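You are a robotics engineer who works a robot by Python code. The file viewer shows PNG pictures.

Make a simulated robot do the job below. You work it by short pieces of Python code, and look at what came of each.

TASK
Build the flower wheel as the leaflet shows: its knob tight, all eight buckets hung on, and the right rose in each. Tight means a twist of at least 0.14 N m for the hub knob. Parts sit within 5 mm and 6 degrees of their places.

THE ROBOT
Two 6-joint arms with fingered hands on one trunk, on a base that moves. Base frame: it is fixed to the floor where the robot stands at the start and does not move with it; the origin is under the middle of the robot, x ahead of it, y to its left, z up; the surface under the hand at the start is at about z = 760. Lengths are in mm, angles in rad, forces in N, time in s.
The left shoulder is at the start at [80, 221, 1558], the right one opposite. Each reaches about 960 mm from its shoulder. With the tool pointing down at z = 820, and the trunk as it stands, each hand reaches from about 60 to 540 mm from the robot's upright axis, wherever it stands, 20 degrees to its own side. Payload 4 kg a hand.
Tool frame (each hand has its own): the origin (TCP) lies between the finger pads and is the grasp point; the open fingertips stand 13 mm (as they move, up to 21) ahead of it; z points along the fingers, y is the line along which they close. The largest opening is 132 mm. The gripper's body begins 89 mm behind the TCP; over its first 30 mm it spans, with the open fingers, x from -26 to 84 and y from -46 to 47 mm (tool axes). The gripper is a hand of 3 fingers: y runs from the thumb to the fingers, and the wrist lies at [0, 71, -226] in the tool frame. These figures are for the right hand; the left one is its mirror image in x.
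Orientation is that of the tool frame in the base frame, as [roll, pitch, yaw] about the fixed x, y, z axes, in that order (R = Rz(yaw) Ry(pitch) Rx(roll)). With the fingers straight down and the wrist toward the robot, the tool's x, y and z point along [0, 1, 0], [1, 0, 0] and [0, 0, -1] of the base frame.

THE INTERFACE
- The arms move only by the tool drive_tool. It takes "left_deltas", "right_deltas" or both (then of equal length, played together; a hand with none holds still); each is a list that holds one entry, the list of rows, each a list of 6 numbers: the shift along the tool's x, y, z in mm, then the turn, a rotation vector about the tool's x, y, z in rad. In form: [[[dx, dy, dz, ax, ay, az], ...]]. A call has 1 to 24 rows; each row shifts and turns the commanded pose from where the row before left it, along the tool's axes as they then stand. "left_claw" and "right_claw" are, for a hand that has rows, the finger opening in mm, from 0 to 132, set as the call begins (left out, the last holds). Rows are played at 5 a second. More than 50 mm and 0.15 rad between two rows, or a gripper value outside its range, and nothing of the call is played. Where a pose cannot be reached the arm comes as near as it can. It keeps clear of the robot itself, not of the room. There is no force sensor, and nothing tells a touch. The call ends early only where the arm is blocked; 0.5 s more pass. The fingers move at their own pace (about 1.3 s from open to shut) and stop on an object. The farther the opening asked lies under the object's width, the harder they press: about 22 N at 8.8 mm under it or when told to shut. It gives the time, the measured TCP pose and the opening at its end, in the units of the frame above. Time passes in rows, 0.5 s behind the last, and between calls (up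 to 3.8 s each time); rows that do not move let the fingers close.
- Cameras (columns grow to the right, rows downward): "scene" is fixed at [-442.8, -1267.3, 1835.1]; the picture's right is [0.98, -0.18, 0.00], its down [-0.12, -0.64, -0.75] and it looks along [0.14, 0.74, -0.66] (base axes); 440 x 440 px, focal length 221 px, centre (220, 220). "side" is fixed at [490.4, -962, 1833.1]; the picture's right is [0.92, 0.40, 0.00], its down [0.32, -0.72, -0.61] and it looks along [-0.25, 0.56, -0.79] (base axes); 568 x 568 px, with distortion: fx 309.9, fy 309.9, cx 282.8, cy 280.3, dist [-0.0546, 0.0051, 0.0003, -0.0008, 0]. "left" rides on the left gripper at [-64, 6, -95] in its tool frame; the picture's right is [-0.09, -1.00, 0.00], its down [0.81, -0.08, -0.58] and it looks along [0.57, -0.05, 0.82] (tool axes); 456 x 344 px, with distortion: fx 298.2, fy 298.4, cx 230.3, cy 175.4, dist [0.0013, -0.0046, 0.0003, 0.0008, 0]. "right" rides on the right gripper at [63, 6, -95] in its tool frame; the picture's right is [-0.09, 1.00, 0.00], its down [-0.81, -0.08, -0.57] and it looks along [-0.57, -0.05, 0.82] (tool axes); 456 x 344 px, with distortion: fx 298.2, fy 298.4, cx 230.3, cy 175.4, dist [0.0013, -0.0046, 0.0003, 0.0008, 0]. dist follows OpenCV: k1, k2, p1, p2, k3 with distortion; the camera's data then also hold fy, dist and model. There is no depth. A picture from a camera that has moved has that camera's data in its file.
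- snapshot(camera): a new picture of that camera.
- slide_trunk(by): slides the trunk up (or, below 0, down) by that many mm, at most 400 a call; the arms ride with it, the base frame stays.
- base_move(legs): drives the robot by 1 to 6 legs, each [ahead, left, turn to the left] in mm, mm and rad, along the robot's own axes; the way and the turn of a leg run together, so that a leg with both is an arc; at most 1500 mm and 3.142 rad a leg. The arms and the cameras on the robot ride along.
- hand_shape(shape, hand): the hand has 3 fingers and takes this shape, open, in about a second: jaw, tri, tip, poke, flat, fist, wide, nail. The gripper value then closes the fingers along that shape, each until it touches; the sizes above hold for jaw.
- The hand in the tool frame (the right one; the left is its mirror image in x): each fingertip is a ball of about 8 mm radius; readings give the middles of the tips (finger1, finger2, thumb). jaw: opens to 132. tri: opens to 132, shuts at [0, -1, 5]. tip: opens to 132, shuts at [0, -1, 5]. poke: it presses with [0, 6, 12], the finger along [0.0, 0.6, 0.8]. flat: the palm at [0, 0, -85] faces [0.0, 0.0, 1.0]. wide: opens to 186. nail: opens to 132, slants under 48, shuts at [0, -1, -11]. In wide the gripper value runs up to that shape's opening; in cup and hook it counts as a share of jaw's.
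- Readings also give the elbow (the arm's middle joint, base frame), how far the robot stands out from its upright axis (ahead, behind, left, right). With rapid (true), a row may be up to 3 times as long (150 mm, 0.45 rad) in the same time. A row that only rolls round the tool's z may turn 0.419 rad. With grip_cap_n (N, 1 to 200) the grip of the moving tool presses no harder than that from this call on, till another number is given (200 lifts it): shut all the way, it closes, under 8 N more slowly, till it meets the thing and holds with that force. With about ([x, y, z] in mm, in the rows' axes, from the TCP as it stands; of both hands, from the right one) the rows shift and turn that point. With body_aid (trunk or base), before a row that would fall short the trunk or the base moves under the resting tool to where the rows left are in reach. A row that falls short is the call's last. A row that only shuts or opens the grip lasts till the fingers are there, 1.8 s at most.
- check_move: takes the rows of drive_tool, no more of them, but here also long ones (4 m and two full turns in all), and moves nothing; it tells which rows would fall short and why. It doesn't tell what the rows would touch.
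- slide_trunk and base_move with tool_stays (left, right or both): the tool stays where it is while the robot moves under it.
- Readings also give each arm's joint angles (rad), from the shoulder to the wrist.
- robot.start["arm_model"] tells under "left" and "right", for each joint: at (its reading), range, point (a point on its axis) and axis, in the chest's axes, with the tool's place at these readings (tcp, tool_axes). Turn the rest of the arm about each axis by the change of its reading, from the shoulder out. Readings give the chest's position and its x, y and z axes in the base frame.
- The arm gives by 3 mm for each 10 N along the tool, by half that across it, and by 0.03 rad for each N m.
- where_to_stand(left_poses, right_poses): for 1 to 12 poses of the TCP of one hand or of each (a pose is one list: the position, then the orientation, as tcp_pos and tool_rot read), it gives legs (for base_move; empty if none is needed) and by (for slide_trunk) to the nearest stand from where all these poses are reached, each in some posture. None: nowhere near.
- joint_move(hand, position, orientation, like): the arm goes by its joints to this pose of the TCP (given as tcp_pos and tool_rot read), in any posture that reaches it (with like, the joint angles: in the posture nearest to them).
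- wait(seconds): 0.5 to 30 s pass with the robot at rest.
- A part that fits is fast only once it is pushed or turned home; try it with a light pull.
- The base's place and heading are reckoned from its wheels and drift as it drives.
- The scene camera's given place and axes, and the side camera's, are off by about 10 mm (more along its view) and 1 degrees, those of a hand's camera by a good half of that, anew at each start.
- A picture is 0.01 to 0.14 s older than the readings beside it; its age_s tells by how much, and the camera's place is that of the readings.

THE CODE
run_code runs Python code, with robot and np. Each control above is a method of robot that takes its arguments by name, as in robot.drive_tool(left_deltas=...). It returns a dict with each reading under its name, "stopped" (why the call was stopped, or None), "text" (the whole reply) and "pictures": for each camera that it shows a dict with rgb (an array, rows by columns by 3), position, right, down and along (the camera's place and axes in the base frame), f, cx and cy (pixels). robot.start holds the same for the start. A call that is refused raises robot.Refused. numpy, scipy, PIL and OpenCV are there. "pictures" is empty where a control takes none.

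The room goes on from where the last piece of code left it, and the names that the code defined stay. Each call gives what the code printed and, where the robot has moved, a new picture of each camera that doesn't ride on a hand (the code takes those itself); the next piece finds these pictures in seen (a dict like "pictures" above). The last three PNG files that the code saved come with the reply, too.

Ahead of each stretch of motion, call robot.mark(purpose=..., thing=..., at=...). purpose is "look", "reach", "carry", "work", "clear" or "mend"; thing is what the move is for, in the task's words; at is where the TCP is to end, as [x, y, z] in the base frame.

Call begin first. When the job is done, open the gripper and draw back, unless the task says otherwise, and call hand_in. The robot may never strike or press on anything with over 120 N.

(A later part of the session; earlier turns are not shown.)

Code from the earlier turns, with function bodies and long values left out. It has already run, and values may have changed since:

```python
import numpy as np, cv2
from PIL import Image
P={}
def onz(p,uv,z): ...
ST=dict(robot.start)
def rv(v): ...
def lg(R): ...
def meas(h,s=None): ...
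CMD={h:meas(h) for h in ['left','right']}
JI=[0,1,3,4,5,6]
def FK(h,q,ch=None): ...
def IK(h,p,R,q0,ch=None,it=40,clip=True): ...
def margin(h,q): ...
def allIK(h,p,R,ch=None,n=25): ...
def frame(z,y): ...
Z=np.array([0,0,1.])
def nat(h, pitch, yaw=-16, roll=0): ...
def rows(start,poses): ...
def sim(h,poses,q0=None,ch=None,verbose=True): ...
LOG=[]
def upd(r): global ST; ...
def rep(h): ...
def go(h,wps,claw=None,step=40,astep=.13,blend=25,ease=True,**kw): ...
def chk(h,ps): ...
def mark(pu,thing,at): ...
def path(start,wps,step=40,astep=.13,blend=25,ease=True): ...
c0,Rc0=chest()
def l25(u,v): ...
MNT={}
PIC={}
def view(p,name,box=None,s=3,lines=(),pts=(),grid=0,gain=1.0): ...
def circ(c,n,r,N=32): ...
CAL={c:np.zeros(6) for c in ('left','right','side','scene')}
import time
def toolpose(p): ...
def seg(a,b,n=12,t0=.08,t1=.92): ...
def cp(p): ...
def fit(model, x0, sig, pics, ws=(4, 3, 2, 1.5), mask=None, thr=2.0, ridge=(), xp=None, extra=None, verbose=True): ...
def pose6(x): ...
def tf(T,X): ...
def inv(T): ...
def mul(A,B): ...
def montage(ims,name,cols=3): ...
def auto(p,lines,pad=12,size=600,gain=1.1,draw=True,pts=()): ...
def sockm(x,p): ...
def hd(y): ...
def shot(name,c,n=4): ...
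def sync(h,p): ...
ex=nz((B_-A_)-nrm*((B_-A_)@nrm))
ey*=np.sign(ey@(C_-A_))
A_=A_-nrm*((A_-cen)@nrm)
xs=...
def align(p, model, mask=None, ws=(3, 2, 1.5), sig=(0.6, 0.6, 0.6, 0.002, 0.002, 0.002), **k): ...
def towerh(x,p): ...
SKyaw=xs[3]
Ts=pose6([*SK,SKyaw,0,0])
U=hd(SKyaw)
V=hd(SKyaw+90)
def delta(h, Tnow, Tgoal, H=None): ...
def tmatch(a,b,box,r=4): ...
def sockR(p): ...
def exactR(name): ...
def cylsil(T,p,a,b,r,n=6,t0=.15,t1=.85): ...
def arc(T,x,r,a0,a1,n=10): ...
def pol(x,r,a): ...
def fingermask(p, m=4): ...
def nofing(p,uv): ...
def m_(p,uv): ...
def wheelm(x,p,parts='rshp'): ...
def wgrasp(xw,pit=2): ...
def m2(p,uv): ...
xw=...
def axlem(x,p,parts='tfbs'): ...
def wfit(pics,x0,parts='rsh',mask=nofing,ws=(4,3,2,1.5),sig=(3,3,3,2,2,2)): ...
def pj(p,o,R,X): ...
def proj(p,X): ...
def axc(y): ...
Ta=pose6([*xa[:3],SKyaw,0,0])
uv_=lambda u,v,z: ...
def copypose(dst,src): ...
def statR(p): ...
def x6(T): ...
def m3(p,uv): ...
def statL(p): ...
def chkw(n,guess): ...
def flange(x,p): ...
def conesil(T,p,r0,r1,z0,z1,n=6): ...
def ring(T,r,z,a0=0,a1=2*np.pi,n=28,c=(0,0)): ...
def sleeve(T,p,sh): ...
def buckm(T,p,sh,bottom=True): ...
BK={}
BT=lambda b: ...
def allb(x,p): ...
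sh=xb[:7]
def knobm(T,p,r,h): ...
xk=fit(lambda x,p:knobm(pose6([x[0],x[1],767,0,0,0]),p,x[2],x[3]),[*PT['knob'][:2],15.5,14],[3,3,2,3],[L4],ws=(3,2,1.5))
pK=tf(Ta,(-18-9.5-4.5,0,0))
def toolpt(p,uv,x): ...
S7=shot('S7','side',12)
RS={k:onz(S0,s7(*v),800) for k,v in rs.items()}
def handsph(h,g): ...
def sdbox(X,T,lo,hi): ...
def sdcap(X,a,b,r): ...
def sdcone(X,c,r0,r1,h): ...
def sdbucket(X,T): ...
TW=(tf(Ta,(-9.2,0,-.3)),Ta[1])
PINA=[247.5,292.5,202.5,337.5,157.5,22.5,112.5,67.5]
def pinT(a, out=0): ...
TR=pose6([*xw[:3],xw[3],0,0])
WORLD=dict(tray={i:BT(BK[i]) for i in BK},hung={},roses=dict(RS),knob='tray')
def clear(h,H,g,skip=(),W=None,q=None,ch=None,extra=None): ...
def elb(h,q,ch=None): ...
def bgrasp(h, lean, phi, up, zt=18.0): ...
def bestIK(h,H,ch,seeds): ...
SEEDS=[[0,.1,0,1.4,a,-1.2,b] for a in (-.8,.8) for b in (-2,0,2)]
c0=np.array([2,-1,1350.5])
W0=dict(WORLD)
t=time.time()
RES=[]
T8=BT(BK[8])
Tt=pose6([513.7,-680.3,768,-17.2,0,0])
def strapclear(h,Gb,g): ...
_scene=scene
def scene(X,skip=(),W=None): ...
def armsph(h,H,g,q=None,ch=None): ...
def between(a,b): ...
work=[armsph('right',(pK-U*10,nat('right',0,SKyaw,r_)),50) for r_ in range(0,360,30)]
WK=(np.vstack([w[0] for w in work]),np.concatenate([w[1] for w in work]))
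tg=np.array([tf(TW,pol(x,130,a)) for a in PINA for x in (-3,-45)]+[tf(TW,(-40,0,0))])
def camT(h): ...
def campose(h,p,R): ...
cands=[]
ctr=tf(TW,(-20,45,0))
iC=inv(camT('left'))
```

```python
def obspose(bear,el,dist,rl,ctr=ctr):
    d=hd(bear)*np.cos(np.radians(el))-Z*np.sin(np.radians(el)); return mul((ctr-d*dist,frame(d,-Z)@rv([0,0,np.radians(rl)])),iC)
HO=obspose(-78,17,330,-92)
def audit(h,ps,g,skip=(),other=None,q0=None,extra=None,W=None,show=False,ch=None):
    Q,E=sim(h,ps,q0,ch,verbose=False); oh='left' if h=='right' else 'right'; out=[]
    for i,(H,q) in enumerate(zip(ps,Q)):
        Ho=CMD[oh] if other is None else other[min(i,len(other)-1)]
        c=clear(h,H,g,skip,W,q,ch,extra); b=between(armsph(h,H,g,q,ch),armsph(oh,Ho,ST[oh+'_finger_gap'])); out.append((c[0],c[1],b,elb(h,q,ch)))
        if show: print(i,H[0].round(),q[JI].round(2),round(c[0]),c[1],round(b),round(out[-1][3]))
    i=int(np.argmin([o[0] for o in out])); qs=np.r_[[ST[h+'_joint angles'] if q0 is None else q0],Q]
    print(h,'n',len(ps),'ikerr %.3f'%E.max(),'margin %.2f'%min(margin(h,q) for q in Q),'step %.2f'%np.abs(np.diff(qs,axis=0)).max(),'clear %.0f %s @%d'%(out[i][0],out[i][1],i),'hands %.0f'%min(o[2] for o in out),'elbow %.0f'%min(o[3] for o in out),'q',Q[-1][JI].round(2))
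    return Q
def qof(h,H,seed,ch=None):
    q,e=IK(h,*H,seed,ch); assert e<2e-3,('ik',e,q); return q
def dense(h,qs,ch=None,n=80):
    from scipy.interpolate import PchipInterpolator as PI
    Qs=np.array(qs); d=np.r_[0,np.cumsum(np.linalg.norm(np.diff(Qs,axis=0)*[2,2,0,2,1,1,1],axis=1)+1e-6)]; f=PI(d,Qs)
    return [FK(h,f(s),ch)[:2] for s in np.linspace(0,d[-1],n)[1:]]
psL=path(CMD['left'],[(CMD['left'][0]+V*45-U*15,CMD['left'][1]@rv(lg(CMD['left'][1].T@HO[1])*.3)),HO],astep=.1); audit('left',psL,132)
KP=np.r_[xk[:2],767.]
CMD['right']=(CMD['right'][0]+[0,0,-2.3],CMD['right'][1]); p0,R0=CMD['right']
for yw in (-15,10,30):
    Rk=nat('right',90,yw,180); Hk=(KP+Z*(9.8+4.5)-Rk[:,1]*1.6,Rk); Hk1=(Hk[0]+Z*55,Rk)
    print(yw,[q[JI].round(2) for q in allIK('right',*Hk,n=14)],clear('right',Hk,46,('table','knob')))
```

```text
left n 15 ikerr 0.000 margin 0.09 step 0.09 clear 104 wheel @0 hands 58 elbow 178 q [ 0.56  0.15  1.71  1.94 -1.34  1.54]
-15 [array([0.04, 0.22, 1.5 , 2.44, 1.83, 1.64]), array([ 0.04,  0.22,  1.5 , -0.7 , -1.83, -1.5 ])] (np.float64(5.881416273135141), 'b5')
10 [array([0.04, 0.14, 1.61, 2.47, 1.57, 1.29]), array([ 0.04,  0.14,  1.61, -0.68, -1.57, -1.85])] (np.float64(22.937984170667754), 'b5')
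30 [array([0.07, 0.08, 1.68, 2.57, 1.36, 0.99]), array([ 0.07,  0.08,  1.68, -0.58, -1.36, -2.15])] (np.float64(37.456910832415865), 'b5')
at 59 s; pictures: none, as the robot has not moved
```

```python
Rk=nat('right',90,10,180); Hk=(KP+Z*(9.8+4.5)-Rk[:,1]*1.6,Rk); Hk1=(Hk[0]+Z*50,Rk)
qk1=qof('right',Hk1,[0.04,.14,0,1.7,-.68,-1.6,-1.85])
Ha=(p0-U*50,R0); qa=qof('right',Ha,ST['right_joint angles'])
def wristway(h,qa,qb,fn,n=7,ch=None):
    # wrist joints run evenly, while the first three joints put the TCP on the way fn(s)
    out=[];q=np.array(qa)
    for s in np.linspace(0,1,n+1)[1:]:
        q=q.copy(); q[4:]=qa[4:]+(qb[4:]-qa[4:])*s
        for _ in range(20):
            pp,RR,pts,ax=FK(h,q,ch); J=np.array([np.cross(ax[i],pp-pts[i]) for i in (0,1,3)]).T; q[[0,1,3]]+=np.clip(np.linalg.solve(J,fn(s)-pp),-.3,.3)
        out.append(q)
    return out
def bez(*Pn):
    Pn=[np.array(p,float) for p in Pn]
    from math import comb
    n=len(Pn)-1; return lambda s:sum(comb(n,i)*s**i*(1-s)**(n-i)*p for i,p in enumerate(Pn))
qs=wristway('right',qa,qk1,bez(Ha[0],Ha[0]-U*25-V*100-Z*20,np.r_[Hk1[0][:2],960],Hk1[0]),n=12)
wps=[Ha]+dense('right',[qa]+qs); wps[-1]=Hk1
psR=path(CMD['right'],wps,step=36,astep=.142,blend=14)
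Q=audit('right',psR,70,other=psL,show=True); chk('right',psR)
```

```text
0 [639.  30. 991.] [-0.65  0.07  1.67 -0.91 -0.31  2.48] 11 wheel 58 91
1 [611.  36. 990.] [-0.71  0.02  1.72 -0.99 -0.36  2.54] 33 wheel 68 85
2 [607.  26. 989.] [-0.71  0.    1.73 -0.98 -0.4   2.41] 32 wheel 93 84
3 [602.  17. 987.] [-0.71 -0.01  1.73 -0.97 -0.44  2.27] 33 wheel 117 84
4 [597.   9. 985.] [-0.71 -0.03  1.73 -0.97 -0.48  2.14] 34 wheel 129 83
5 [593.  -2. 983.] [-0.7  -0.05  1.74 -0.96 -0.52  2.  ] 35 wheel 142 83
6 [589. -14. 982.] [-0.68 -0.08  1.76 -0.95 -0.56  1.87] 40 wheel 160 83
7 [585. -26. 980.] [-0.67 -0.1   1.77 -0.94 -0.6   1.74] 41 wheel 181 82
8 [581. -38. 978.] [-0.65 -0.13  1.79 -0.93 -0.64  1.6 ] 40 wheel 205 82
9 [577. -52. 976.] [-0.63 -0.15  1.81 -0.92 -0.68  1.46] 35 wheel 231 82
10 [573. -65. 974.] [-0.61 -0.18  1.84 -0.91 -0.72  1.32] 23 wheel 257 82
11 [569. -79. 971.] [-0.58 -0.21  1.86 -0.9  -0.76  1.18] 21 wheel 284 81
12 [565. -94. 969.] [-0.55 -0.23  1.89 -0.89 -0.81  1.04] 31 wheel 312 80
13 [ 561. -109.  966.] [-0.51 -0.26  1.93 -0.88 -0.85  0.89] 47 wheel 335 78
14 [ 558. -125.  962.] [-0.48 -0.28  1.96 -0.87 -0.89  0.74] 65 wheel 353 76
15 [ 554. -140.  959.] [-0.44 -0.3   1.99 -0.86 -0.94  0.59] 68 wheel 373 74
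16 [ 550. -156.  955.] [-0.4  -0.32  2.02 -0.85 -0.98  0.43] 73 wheel 391 71
17 [ 548. -172.  951.] [-0.36 -0.33  2.06 -0.84 -1.03  0.27] 79 wheel 404 67
18 [ 545. -188.  947.] [-0.32 -0.34  2.09 -0.82 -1.08  0.1 ] 87 wheel 419 64
19 [ 541. -204.  940.] [-0.27 -0.34  2.11 -0.81 -1.13 -0.06] 98 wheel 434 60
20 [ 538. -220.  934.] [-0.23 -0.33  2.13 -0.8  -1.18 -0.23] 97 b1 449 56
21 [ 535. -235.  927.] [-0.19 -0.32  2.15 -0.79 -1.23 -0.41] 87 b1 458 54
22 [ 532. -248.  917.] [-0.15 -0.3   2.15 -0.78 -1.28 -0.57] 75 b1 460 53
23 [ 531. -261.  910.] [-0.11 -0.26  2.15 -0.76 -1.33 -0.75] 71 b1 461 54
24 [ 529. -272.  903.] [-0.07 -0.23  2.14 -0.75 -1.38 -0.92] 71 b1 461 58
25 [ 527. -282.  893.] [-0.04 -0.18  2.12 -0.74 -1.43 -1.08] 71 b1 461 65
26 [ 526. -290.  883.] [-0.02 -0.14  2.09 -0.73 -1.47 -1.24] 75 b1 460 74
27 [ 525. -296.  873.] [ 0.   -0.09  2.05 -0.72 -1.52 -1.39] 69 b5 458 86
28 [ 524. -301.  863.] [ 0.02 -0.03  1.99 -0.71 -1.56 -1.53] 61 b5 456 99
29 [ 524. -304.  854.] [ 0.03  0.02  1.93 -0.7  -1.6  -1.66] 54 b5 453 114
30 [ 524. -306.  844.] [ 0.04  0.08  1.86 -0.69 -1.63 -1.79] 46 b5 451 130
31 [ 523. -307.  835.] [ 0.04  0.13  1.77 -0.68 -1.67 -1.9 ] 39 b5 448 146
32 [ 523. -307.  831.] [ 0.04  0.16  1.73 -0.68 -1.68 -1.94] 37 b5 447 153
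right n 33 ikerr 0.000 margin 0.33 step 0.18 clear 11 wheel @0 hands 58 elbow 53 q [ 0.04  0.16  1.73 -0.68 -1.68 -1.94]
every row is in reach
right fingertips at the last pose, as now bent (base frame): [[504.0, -272.0, 828.0], [528.0, -269.0, 828.0], [528.0, -341.0, 830.0]]
at 59 s; pictures: scene, side
```

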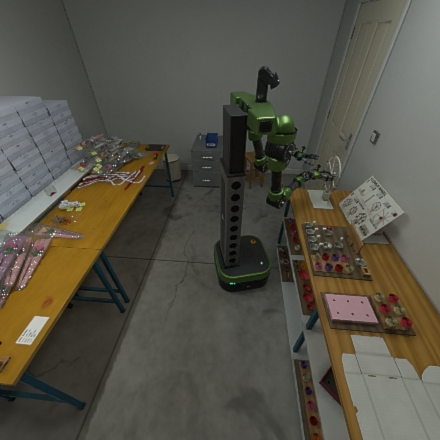

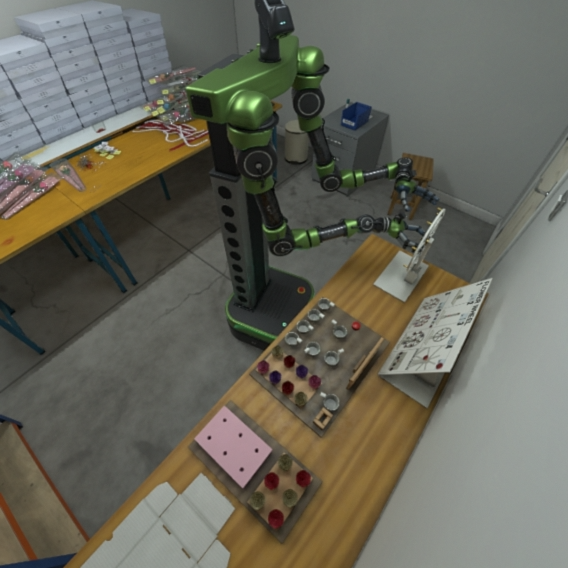

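```python
def play(L=None,Rr=None,lc=None,rc=None,quiet=False,check=True,**kw):
    n=max(len(L or []),len(Rr or [])); seq={}
    for h,ps in (('left',L),('right',Rr)):
        if ps: seq[h]=list(ps)+[ps[-1]]*(n-len(ps))
    if check and n>1:
        k=int(np.ceil(n/24)); t=robot.check_move(**{h+'_deltas':[rows(CMD[h],seq[h][::-1][::k][::-1])] for h in seq})['text']
        if 'every row is in reach' not in t: print(t); raise RuntimeError('check failed')
    nch=int(np.ceil(n/24)); sz=int(np.ceil(n/nch))
    for i in range(0,n,sz):
        a=dict(kw)
        for h in seq:
            a[h+'_deltas']=[rows(CMD[h],seq[h][i:i+sz])]
            c=lc if h=='left' else rc
            if isinstance(c,(list,tuple)): c=c[min(i//sz,len(c)-1)]
            if c is not None: a[h+'_claw']=float(c)
        r=upd(robot.drive_tool(**a))
        for h in seq: CMD[h]=seq[h][min(i+sz,n)-1]
        LOG.append(dict(ST))
        odd=[l for l in r['text'].split('\n') if not any(l.startswith(k) for k in ('clock','left_','right_','trunk travel','robot x','stands out','chest ','left joints allow','right joints allow'))]
        if odd: print(odd)
        if r.get('stopped') or 'out of reach' in r['text']:
            for h in seq: rep(h)
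            raise RuntimeError('stopped')
    if not quiet:
        for h in seq: rep(h)
    return r
mark('clear','wheel',Ha[0])
play(Rr=[CMD['right']],rc=86,quiet=True)
mark('reach','knob',Hk1[0])
play(L=psL,Rr=psR,rc=[86,52])
R23=shot('R23','right');L20=shot('L20','left',6)
view(R23,'a.png',s=2.5,lines=knobm((KP,np.eye(3)),R23,xk[2],xk[3])); view(L20,'b.png',s=3,lines=wheelm(np.r_[x6(TW),xw[6:]],L20,'rshpt'))
```

```text
left t 69.0 pos [ 613.   285.5 1054.8] err [-0.492  0.759  0.046] rot err [ 0.001 -0.006 -0.002] gap 132.0 q [ 0.569  0.152  0.     1.709  1.953 -1.356  1.543]
right t 69.0 pos [ 522.5 -306.9  832.9] err [-0.771 -0.136  1.6  ] rot err [-0.     0.005  0.003] gap 51.7 q [ 0.038  0.152  0.     1.747 -0.684 -1.689 -1.946]
R23 cam-tool minus cmd [ 0.6 -0.8 -0.4] [-0.8  6.4  2.6]
L20 cam-tool minus cmd [-1.6 -1.3 -0.8] [ 1.6 -6.2 -2.8]
at 69 s; pictures: scene, side, a.png, b.png
```

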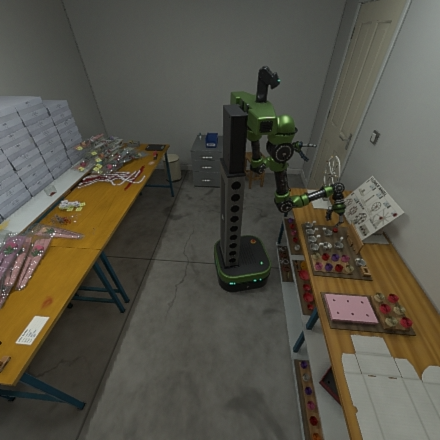

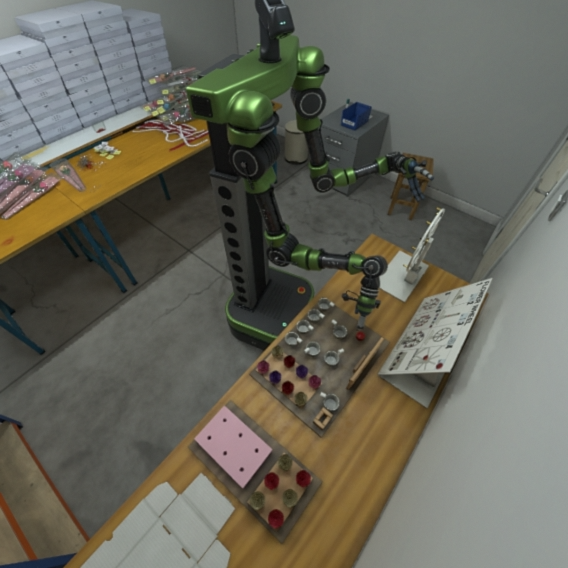

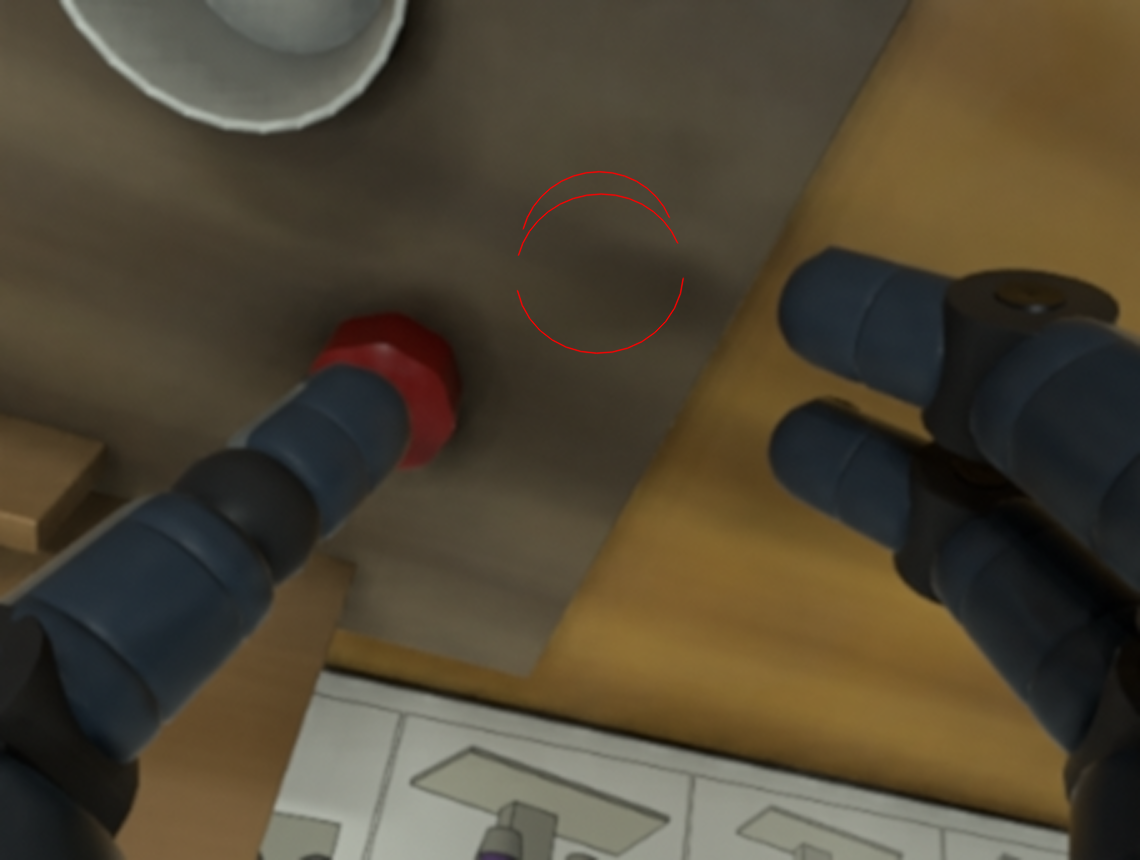

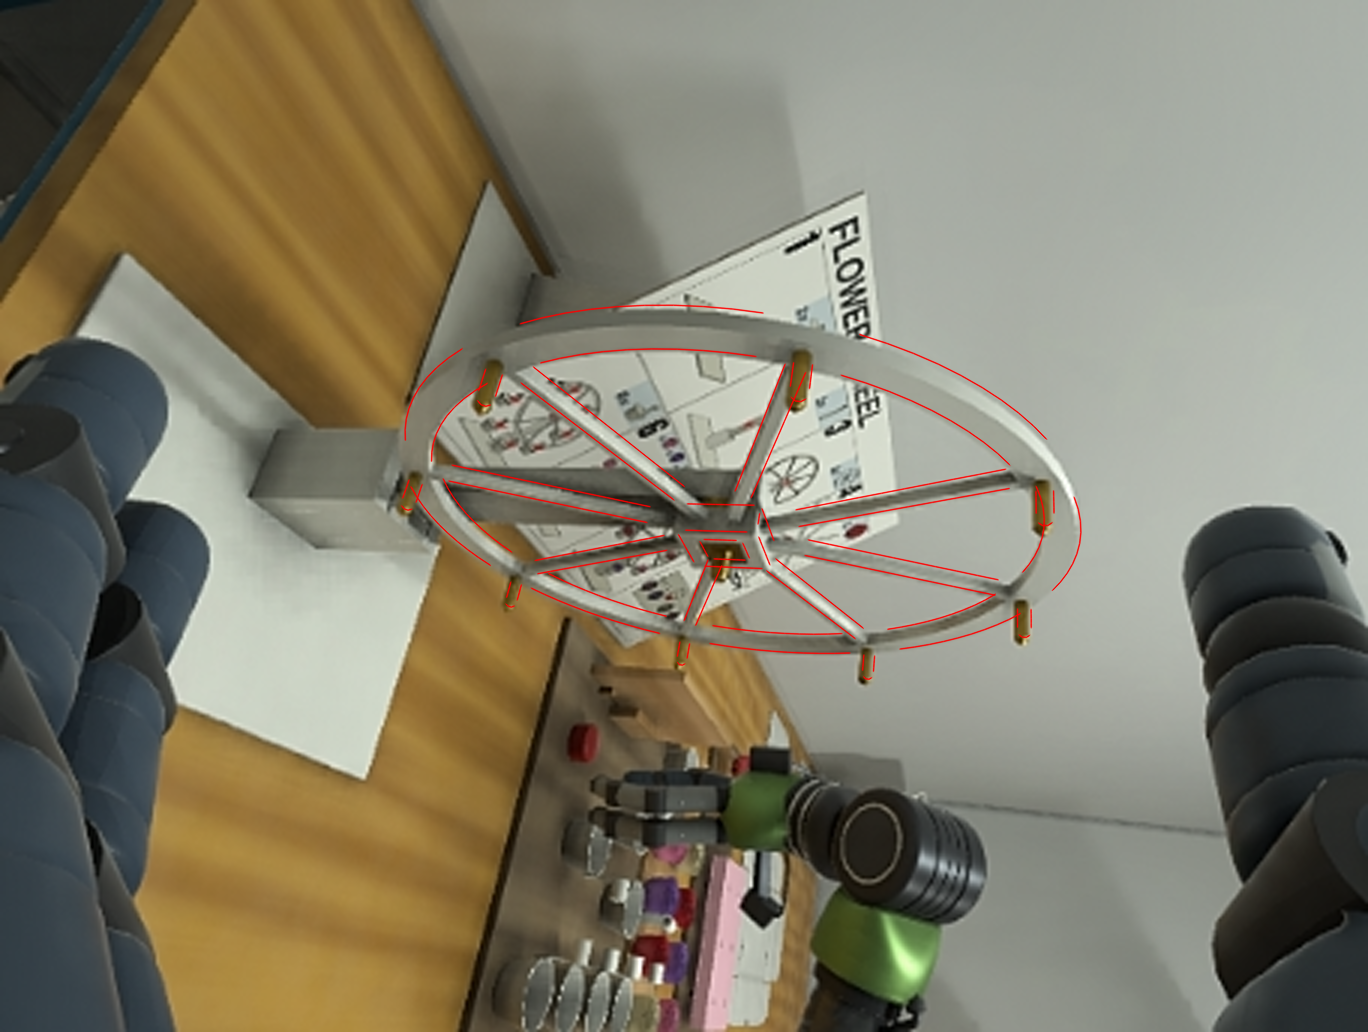

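```python
S8=shot('S8','side',12);C8=shot('C8','scene',12)
montage([view(p,None,(245,285,405,440),4.5,gain=1.3) for p in (S7,S8)],'a.png',2)
view(L20,'b.png',(150,190,340,344),6,gain=1.2)
print(LOG[-2]['text']); print(onz(R23,l25(380,400),782))
```

```text
clock: 65.3
left_tcp_pos: [613.1, 285.7, 1054.7]
left_tool_rot: [-1.835, 0.229, -2.356]
left_finger_gap: 132.0
left_shape: jaw
left_fingertips: [[-12.1, 73.8, 4.1], [12.2, 73.8, 5.0], [-0.1, -74.8, 3.6]]
left_joint angles: [0.569, 0.154, 0.0, 1.705, 1.953, -1.356, 1.541]
left_elbow: [161.7, 270.7, 986.9]
right_tcp_pos: [548.0, -154.2, 954.1]
right_tool_rot: [1.443, 0.501, 1.486]
right_finger_gap: 85.6
right_shape: jaw
right_fingertips: [[12.8, 51.0, 4.7], [-11.8, 50.6, 4.8], [0.0, -52.1, 4.1]]
right_joint angles: [-0.419, -0.328, 0.0, 2.035, -0.852, -0.995, 0.436]
right_elbow: [1.4, -255.7, 984.2]
left joints allow a turn about the tool's z of: [1.222, -1.222]
right joints allow a turn about the tool's z of: [2.967, -2.443]
trunk travel left (down, up): [-603.0, 237.0]
robot x, y, heading: [4.9, -1.1, -0.002]
stands out: [634.0, 290.0, 516.0, 321.0]
chest position: [1.5, 1.1, 1350.1]
chest axes: [[1.0, 0.0, -0.0015], [0.0, 1.0, -0.0005], [0.0015, 0.0005, 1.0]]
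[ 553.667 -348.502  782.   ]
at 69 s; pictures: a.png, b.png
```

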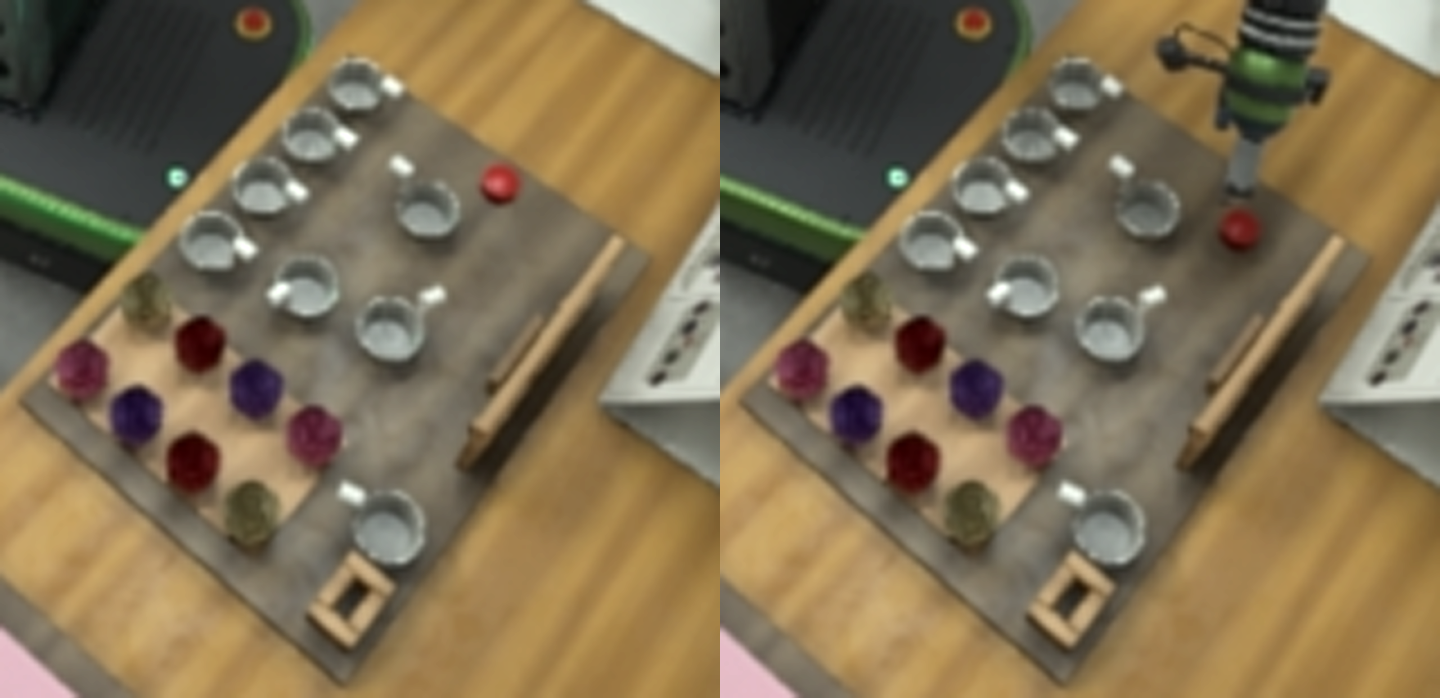

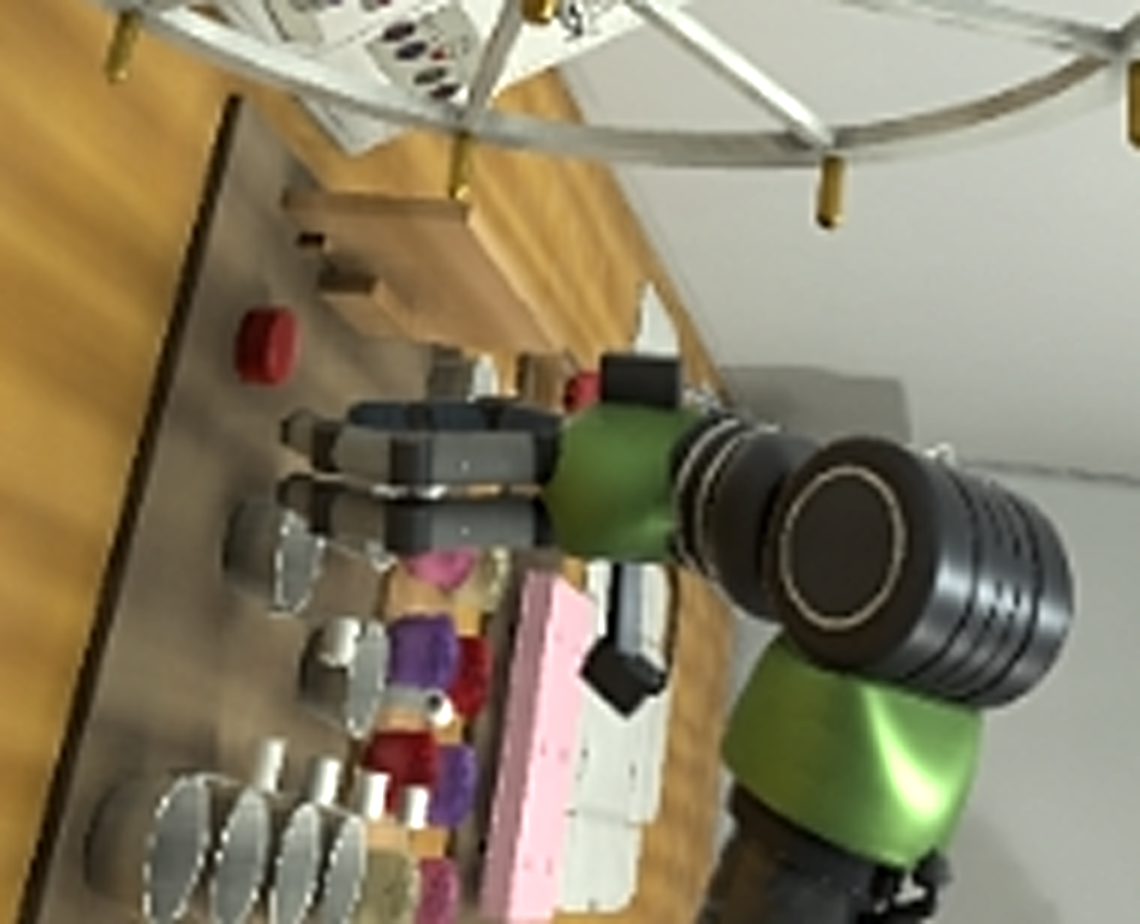

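```python
_hs=handsph
def handsph(h,g):
    S=_hs(h,g); s=1 if h=='right' else -1
    return np.r_[S,[[-32*s,-8,-125,17],[-32*s,8,-125,17]]]
def align2(p,model,**k): return align(p,model,**k)
xk0=xk.copy()
xk=fit(lambda x,p:knobm(pose6([x[0],x[1],767,0,0,0]),p,x[2],x[3]),[554,-348.5,15.9,14.8],[4,4,.3,.5],[R23],ws=(6,4,3,2),mask=nofing)
KP=np.r_[xk[:2],767.]; print(proj(L20,KP+Z*8),proj(S8,KP+Z*14))
Image.fromarray(auto(R23,knobm((KP,np.eye(3)),R23,xk[2],xk[3]))).save('a.png')
for yw in (-5,10):
    Rk=nat('right',90,yw,180); Hk=(KP+Z*(9.8+4.5)-Rk[:,1]*1.6,Rk); print(clear('right',Hk,50,('table','knob')))
Rk=nat('right',90,5,180); Hk=(KP+Z*(9.8+4.5)-Rk[:,1]*1.6,Rk)
CMD['right']=(CMD['right'][0],rv([0,.004,.002])@CMD['right'][1])
ps=path(CMD['right'],[(Hk[0]+Z*34,Rk),(Hk[0]+Z*14,Rk)],step=20,blend=12); audit('right',ps,50,('table',))
mark('reach','knob',Hk[0])
play(Rr=ps)
R24=shot('R24','right')
xk=fit(lambda x,p:knobm(pose6([x[0],x[1],767,0,0,0]),p,x[2],x[3]),xk,[4,4,.3,.5],[R24],ws=(6,4,3,2),mask=nofing)
view(R24,'b.png',s=2.5,lines=knobm((np.r_[xk[:2],767.],np.eye(3)),R24,xk[2],xk[3]))
```

```text
fit [ 556.588 -349.398   15.914   14.564] 
 sd [0.201 0.166 0.139 0.315] [('R23', 38, 0.44)]
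[194.474 246.702] [361.346 337.75 ]
(np.float64(22.899065959679135), 'rack')
(np.float64(14.261979884846564), 'rack')
right n 5 ikerr 0.000 margin 0.34 step 0.07 clear 11 knob @4 hands 454 elbow 161 q [ 0.13  0.26  1.49 -0.68 -1.57 -1.85]
right t 70.6 pos [ 556.8 -349.4  796.2] err [0.073 1.592 0.9  ] rot err [ 0.002 -0.002 -0.004] gap 51.7 q [ 0.124  0.248  0.     1.513 -0.679 -1.583 -1.85 ]
R24 cam-tool minus cmd [-0.8  0.2  1.1] [-0.6 -1.  -2.6]
fit [ 556.597 -350.044   16.321   14.699] 
 sd [0.179 0.094 0.095 0.331] [('R24', 48, 0.63)]
at 71 s; pictures: scene, side, a.png, b.png
```

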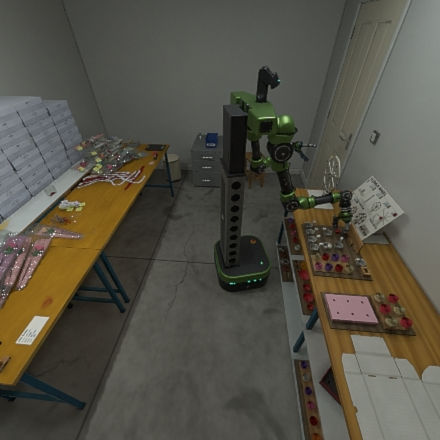

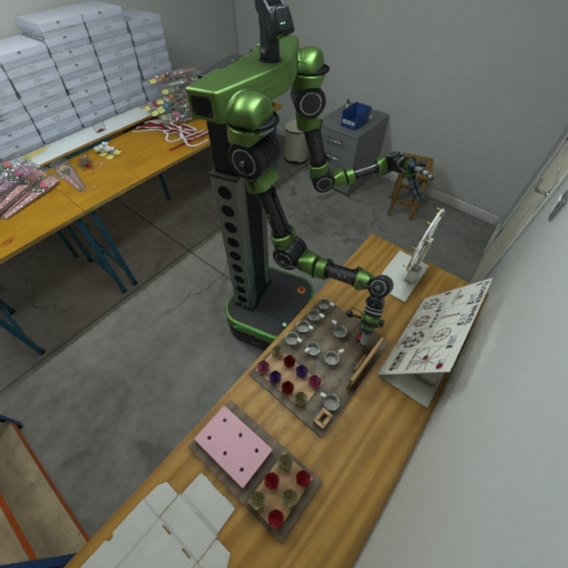

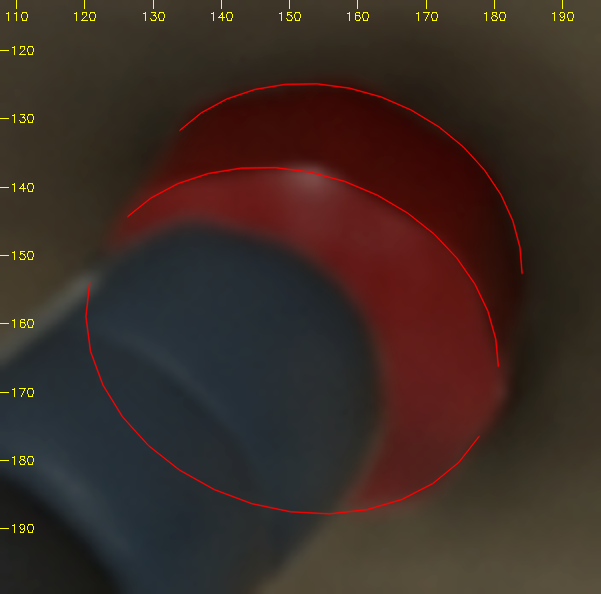

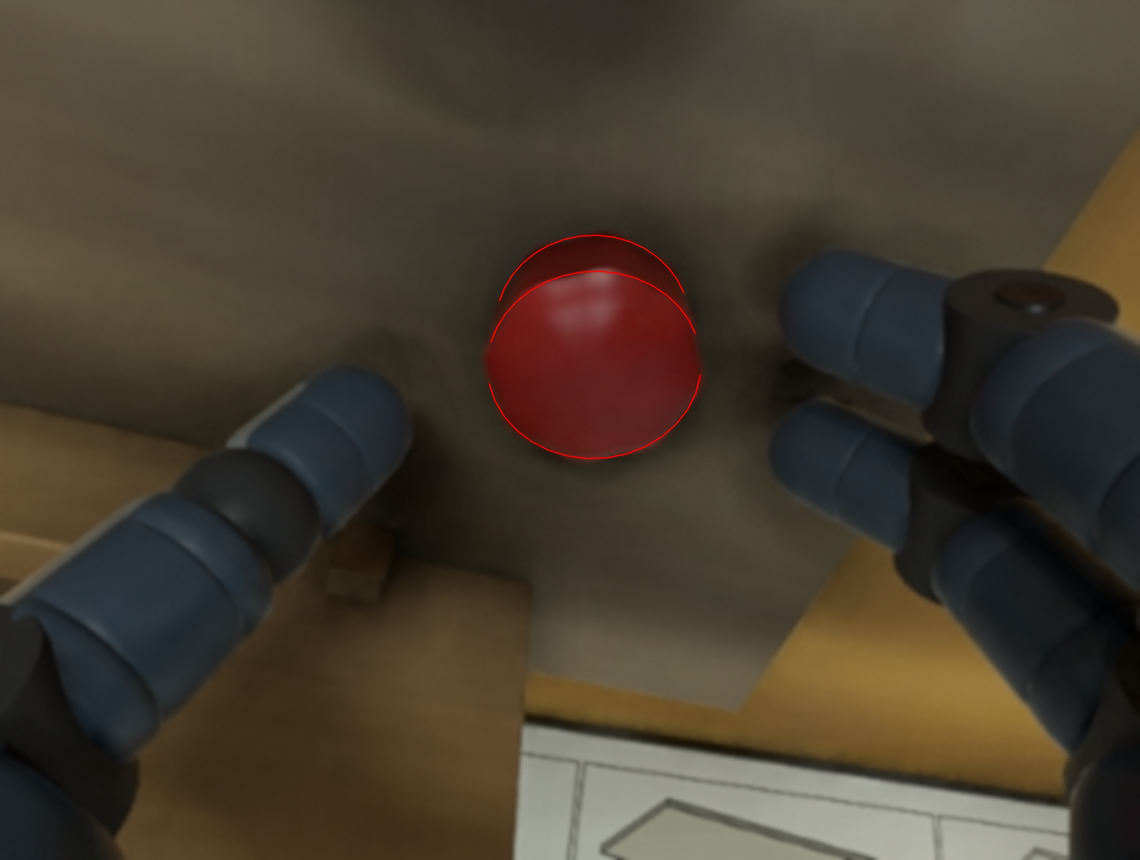

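```python
KP=np.r_[xk[:2],767.]; Hk=(KP+Z*(9.8+4.7)-Rk[:,1]*1.6,Rk)
def reto(h,p,Hgoal):
    # command that brings the tool, seen at toolpose(p), to Hgoal
    Tn=toolpose(p); return CMD[h][0]+Hgoal[0]-Tn[0], Hgoal[1]@Tn[1].T@CMD[h][1]
H=reto('right',R24,Hk)
go('right',[H],claw=42,step=6)
play(Rr=[CMD['right']]*4,rc=18,grip_cap_n=18)
print(ST['right_fingertips'])
R25=shot('R25','right')
def knobh(T,p,r=16.1,h=14.7,n=24):
    o=tf(inv(T),p['position']); a=np.arctan2(o[1],o[0])
    return [ring(T,r,h,a+np.pi-1.0,a+np.pi+1.0,n),ring(T,r,h,a-1.2,a+1.2,n),ring(T,r,0,a-1.1,a+1.1,n)]
xk2=fit(lambda x,p:knobh(pose6(x),p),[*KP,0,0,0],[2,2,1,.01,1,1],[R25],ws=(4,3,2),mask=nofing)
print('knob base in tool',tf(inv(toolpose(R25)),xk2[:3]))
view(R25,'a.png',(120,70,380,250),4,lines=knobh(pose6(xk2),R25),gain=1.4)
```

```text
right t 71.7 pos [ 556.8 -353.9  784.3] err [-0.689 -2.056  3.863] rot err [ 0.001 -0.003 -0.006] gap 41.2 q [ 0.133  0.246  0.     1.477 -0.677 -1.546 -1.831]
right t 72.9 pos [ 556.6 -352.6  782.2] err [-0.889 -0.756  1.763] rot err [-0.     0.     0.003] gap 30.1 q [ 0.131  0.244  0.     1.477 -0.677 -1.541 -1.836]
[[11.7, 20.9, 3.9], [-11.8, 21.2, 4.5], [-0.3, -20.6, 2.4]]
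R25 cam-tool minus cmd [-0.4 -2.1  1.5] [-1.7 -2.7  4.7]
fit [ 557.254 -351.45   768.542    0.      -0.166   -0.489] 
 sd [0.222 0.135 0.302 0.01  0.595 0.438] [('R25', 59, 0.59)]
knob base in tool [-0.414  2.445 13.367]
at 73 s; pictures: scene, side, a.png
```

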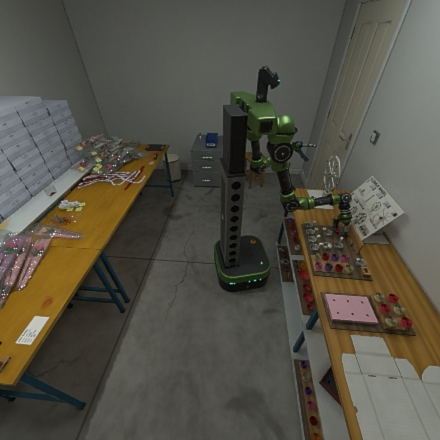

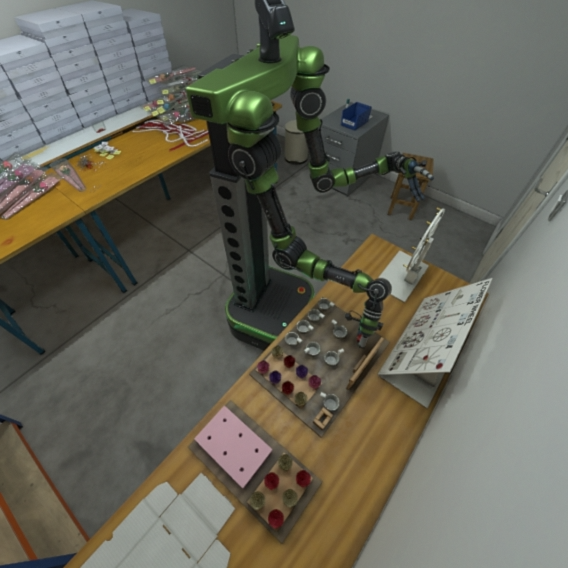

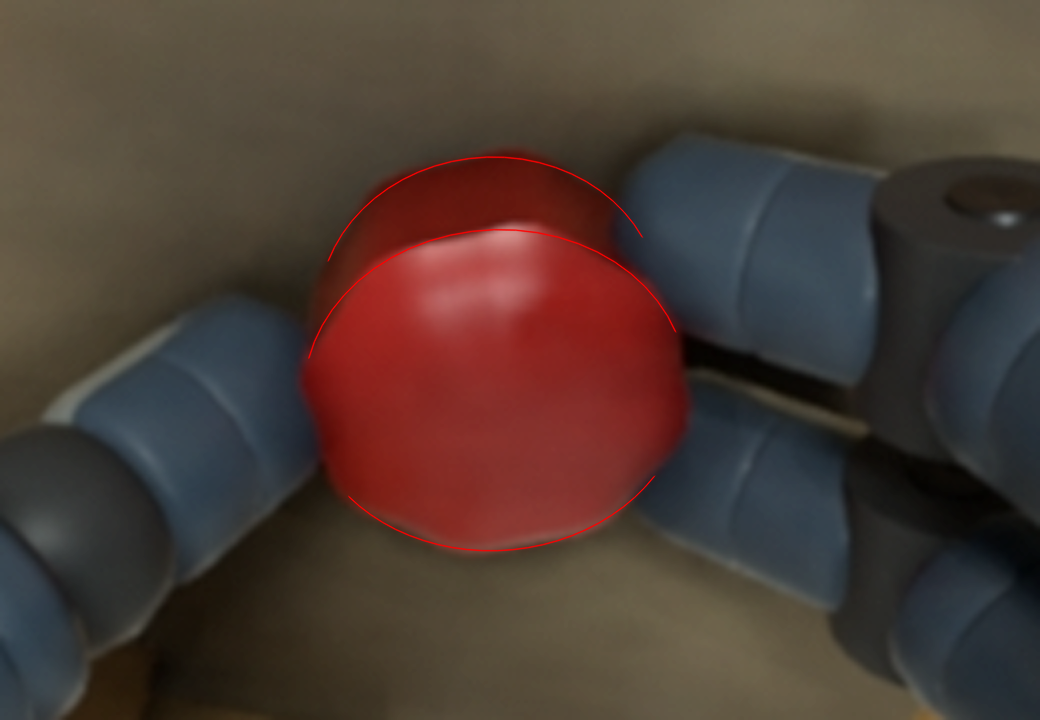

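```python
def statL2(p): 
    L=sockm(xs,p); h=xs[8]
    return [L[8],L[9],L[10],L[11],L[13],L[14],tf(Ts,seg((xs[4]/2,xs[5]/2,-5),(xs[4]/2,xs[5]/2,-h),10)),tf(Ts,seg((-xs[4]/2,-xs[5]/2,-5),(-xs[4]/2,-xs[5]/2,-h),10))]
align(L20,statL2,mask=lambda p,uv:nofing(p,uv)&(uv[:,0]>30),sig=(1,1,1,.002,.002,.002))
xW=wfit([L20],x6(TW),'rshpt',ws=(3,2,1.5),sig=(1.5,.4,.5,.4,.5,.5)); print(tf(inv(Ta),xW[:3]))
KC=np.array([-.4,2.4,13.4])   # knob base centre in the tool frame
def kpose(d,roll,T=None):
    # tool pose with the knob's base d before the hub's face
    T=T or TW; R=T[1]@nat('right',0,0,roll); return tf(T,(-8.8-d,0,0))-R@KC,R
Hs=kpose(11+10,-315); qs_=qof('right',Hs,[-.68,.12,0,1.45,-2.45,-.6,-1.7]); print(qs_)
p0,R0=CMD['right']; H0=(p0+Z*45,R0); q0_=qof('right',H0,ST['right_joint angles'])
H2=(Hs[0]-U*22-V*12,Hs[1]); q2_=qof('right',H2,qs_)
qs=wristway('right',q0_,q2_,bez(H0[0],H0[0]+Z*110+V*30-U*10,H2[0]-V*150-U*25,H2[0]),n=10)
wps=[H0]+dense('right',[q0_]+qs)+[Hs]
psR=path(CMD['right'],wps,step=34,astep=.135,blend=16)
W1=dict(WORLD); Q=audit('right',psR,28,skip=('knob',),extra=np.array([[0,2,6,17.]])); 
mark('carry','knob',Hs[0])
play(Rr=psR+[Hs])
R26=shot('R26','right');L21=shot('L21','left',6)
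view(R26,'a.png',s=2.5,lines=wheelm(np.r_[x6(TW),xw[6:]],R26,'rsh')); view(L21,'b.png',(190,140,300,250),8)
```

```text
fit [ 0.268  0.368  0.639 -0.002  0.     0.001] 
 sd [0.671 0.564 0.704 0.001 0.001 0.001] [('L20', 95, 0.08)]
fit [665.836  34.26  990.488 -15.518   0.17   -0.096] 
 sd [0.079 0.218 0.084 0.06  0.051 0.06 ] [('L20', 460, 0.19)]
[-9.825 -0.043 -0.362]
[-0.723  0.109  0.     1.459 -2.429 -0.648 -1.74 ]
right n 21 ikerr 0.000 margin 0.39 step 0.11 clear 11 table @0 hands 177 elbow 82 q [-0.72  0.11  1.46 -2.43 -0.65 -1.74]
right t 77.7 pos [623.7  49.1 992.9] err [-1.508  2.029  0.37 ] rot err [ 0.    -0.001 -0.002] gap 28.3 q [-0.735  0.105  0.     1.466 -2.416 -0.654 -1.759]
R26 cam-tool minus cmd [-0.6  0.3  0.4] [-3.2  0.   0.3]
L21 cam-tool minus cmd [-2.4 -0.5  0.5] [-1.2 -5.7 -1.7]
at 78 s; pictures: scene, side, a.png, b.png
```

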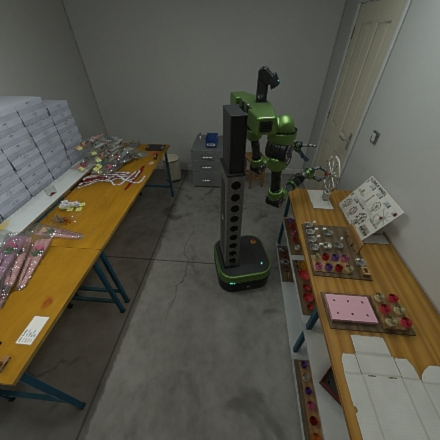

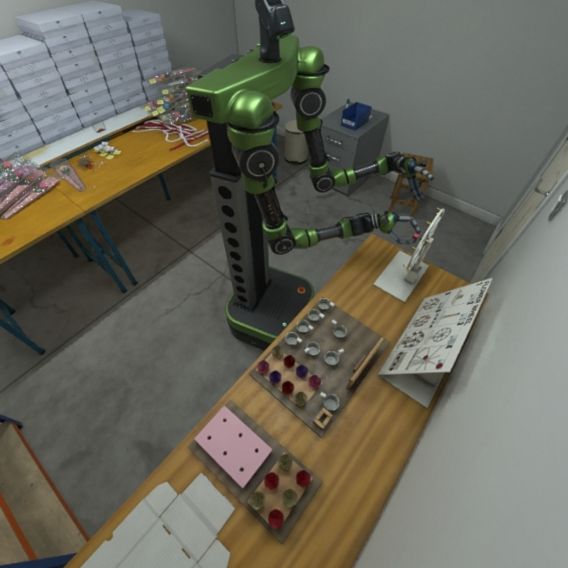

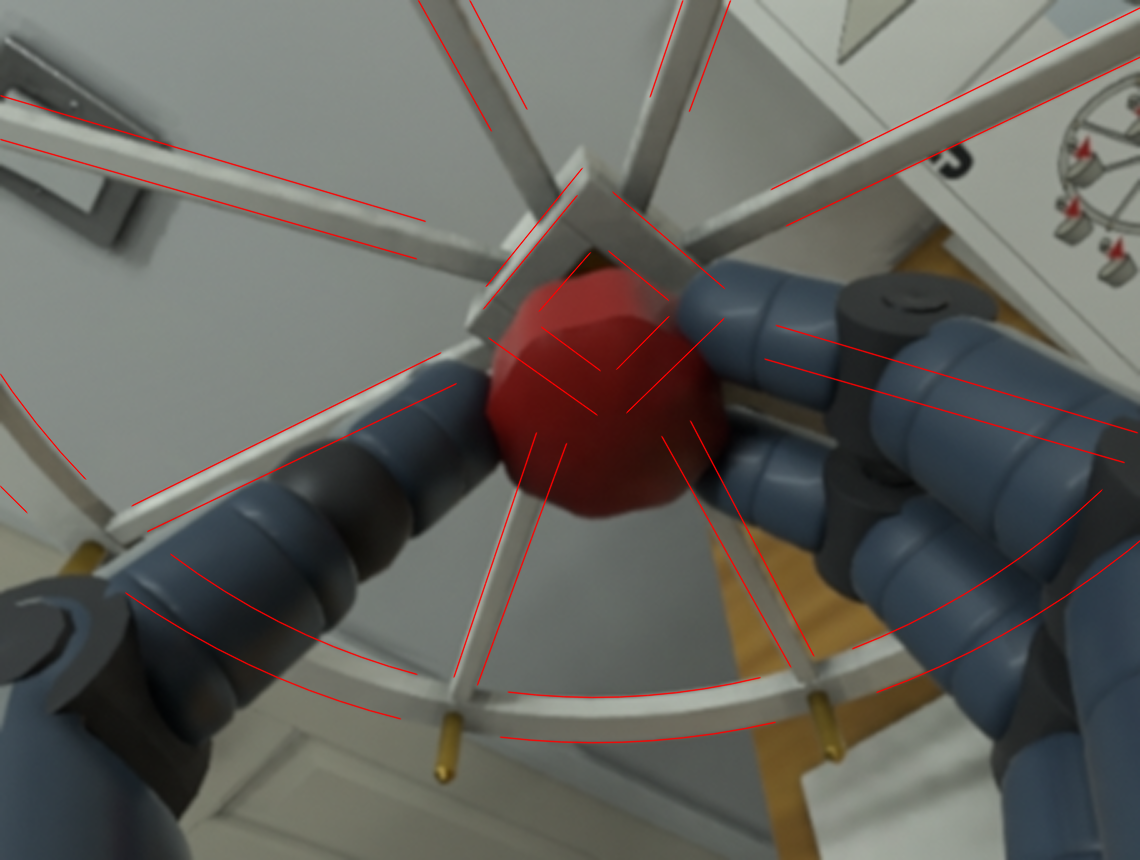

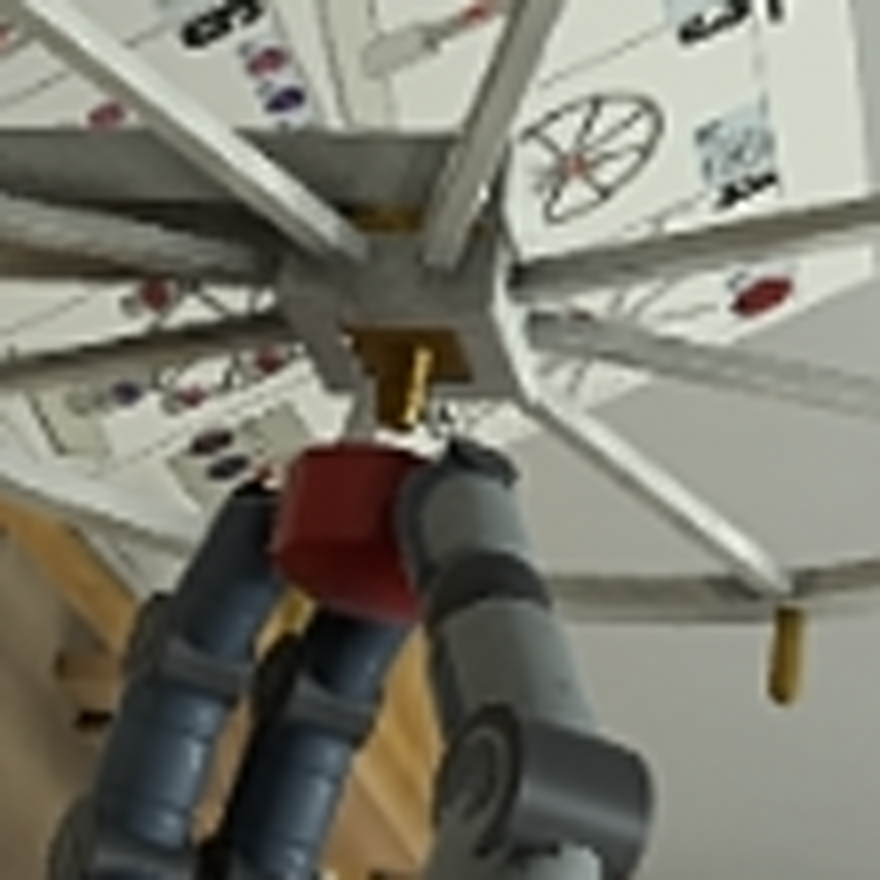

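```python
xW[:3]=tf(Ta,(-9.7,-.05,-.35)); TW=pose6(xW); xWf=np.r_[xW,xw[6:]]
def redmask(p,m=3):
    I=cv2.GaussianBlur(p['rgb'].astype(np.float32),(0,0),1); b=(I[...,0]>1.9*I[...,1])&(I[...,0]>1.9*I[...,2])&(I[...,0]>25)
    return cv2.dilate(b.astype(np.uint8),np.ones((2*m+1,2*m+1),np.uint8))>0
FMASK={}
def handmask(p,g=None,grow=1.5):
    # pixels covered by the right hand (model), for any camera
    key='hm'
    if key not in p:
        H=toolpose(p) if p['cam']=='right' else meas('right',p['st']); g=p['st']['right_finger_gap']; S=handsph('right',g)
        if p['cam']=='right': S=S[:27]
        m=np.zeros(p['rgb'].shape[:2],np.uint8); o,R=cp(p)
        pts=[S]+[(S[i:i+9][1:]+S[i:i+9][:-1])/2 for i in (0,9,18)]; S=np.vstack(pts)
        for s in S:
            X=tf(H,s[:3]); d=(X-o)@R[:,2]
            if d<25: continue
            uv=pj(p,o,R,circ(X,X-o,s[3]+grow,14)); cv2.fillConvexPoly(m,np.round(uv).astype(np.int32),1)
        if p['cam']=='left':
            for poly in ([(0,110),(40,108),(60,130),(58,165),(74,175),(62,240),(60,344),(0,344)],[(456,180),(430,165),(405,168),(391,190),(398,270),(410,344),(456,344)]): cv2.fillPoly(m,[np.array(poly,np.int32)],1)
        p[key]=m>0
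    return p[key]
def free(p,uv,extra=None):
    i=np.clip(np.round(uv).astype(int),0,[455,343]); m=handmask(p)
    if extra is not None: m=m|extra
    return ~m[i[:,1],i[:,0]]
def walign(p,extra=None,ws=(4,3,2,1.5),verbose=False,parts='rshp'):
    return align(p,lambda p:wheelm(xWf,p,parts),mask=lambda p,uv:free(p,uv,extra),sig=(1.2,1.2,1.2,.002,.002,.002),ws=ws,verbose=verbose)
print(walign(R26,redmask(R26))); print(walign(L21,redmask(L21)))
RK=TW[1]@rv([0,-np.pi/2,0])  # knob z points to the robot
def kT(x): return tf(TW,(-8.8-x[0],x[1],x[2])),rv(TW[1]@np.radians([0,x[3],x[4]]))@RK
def knob2(x,p):
    T=kT(x); L=knobh(T,p)
    if p['cam']=='left':
        o=tf(inv(T),p['position']); a=np.arctan2(o[1],o[0]); L=[L[0],L[2],L[1]]+cylsil(T,p,(0,0,0),(0,0,14.7),16.1,6)
    return L
g=tf(inv(TW),tf(toolpose(R26),KC)); print(g)
for pl in ([R26],[L21],[R26,L21]): xk3=fit(knob2,[-8.8-g[0],g[1],g[2],0,0],[2,2,2,1,1],pl,ws=(3,2,1.5),mask=lambda p,uv:free(p,uv) if p['cam']=='left' else nofing(p,uv))
montage([auto(p,knob2(xk3,p),gain=1.4) for p in (R26,L21)],'a.png',2)
```

```text
[-0.913 -0.922 -0.135  0.005  0.001 -0.001]
[ 0.916  0.063 -0.432  0.001 -0.     0.   ]
[-30.613  -0.78    0.446]
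fit [21.521 -0.798  0.807 -0.319 -0.409] 
 sd [0.337 0.244 0.173 0.562 0.613] [('R26', 57, 0.69)]
fit [22.266 -1.257  0.943 -0.223  0.244] 
 sd [0.753 1.724 0.813 0.928 0.868] [('L21', 20, 0.14)]
fit [22.301 -1.352  1.108 -0.776 -0.187] 
 sd [0.177 0.179 0.14  0.524 0.61 ] [('R26', 55, 0.61), ('L21', 21, 0.15)]
at 78 s; pictures: a.png
```

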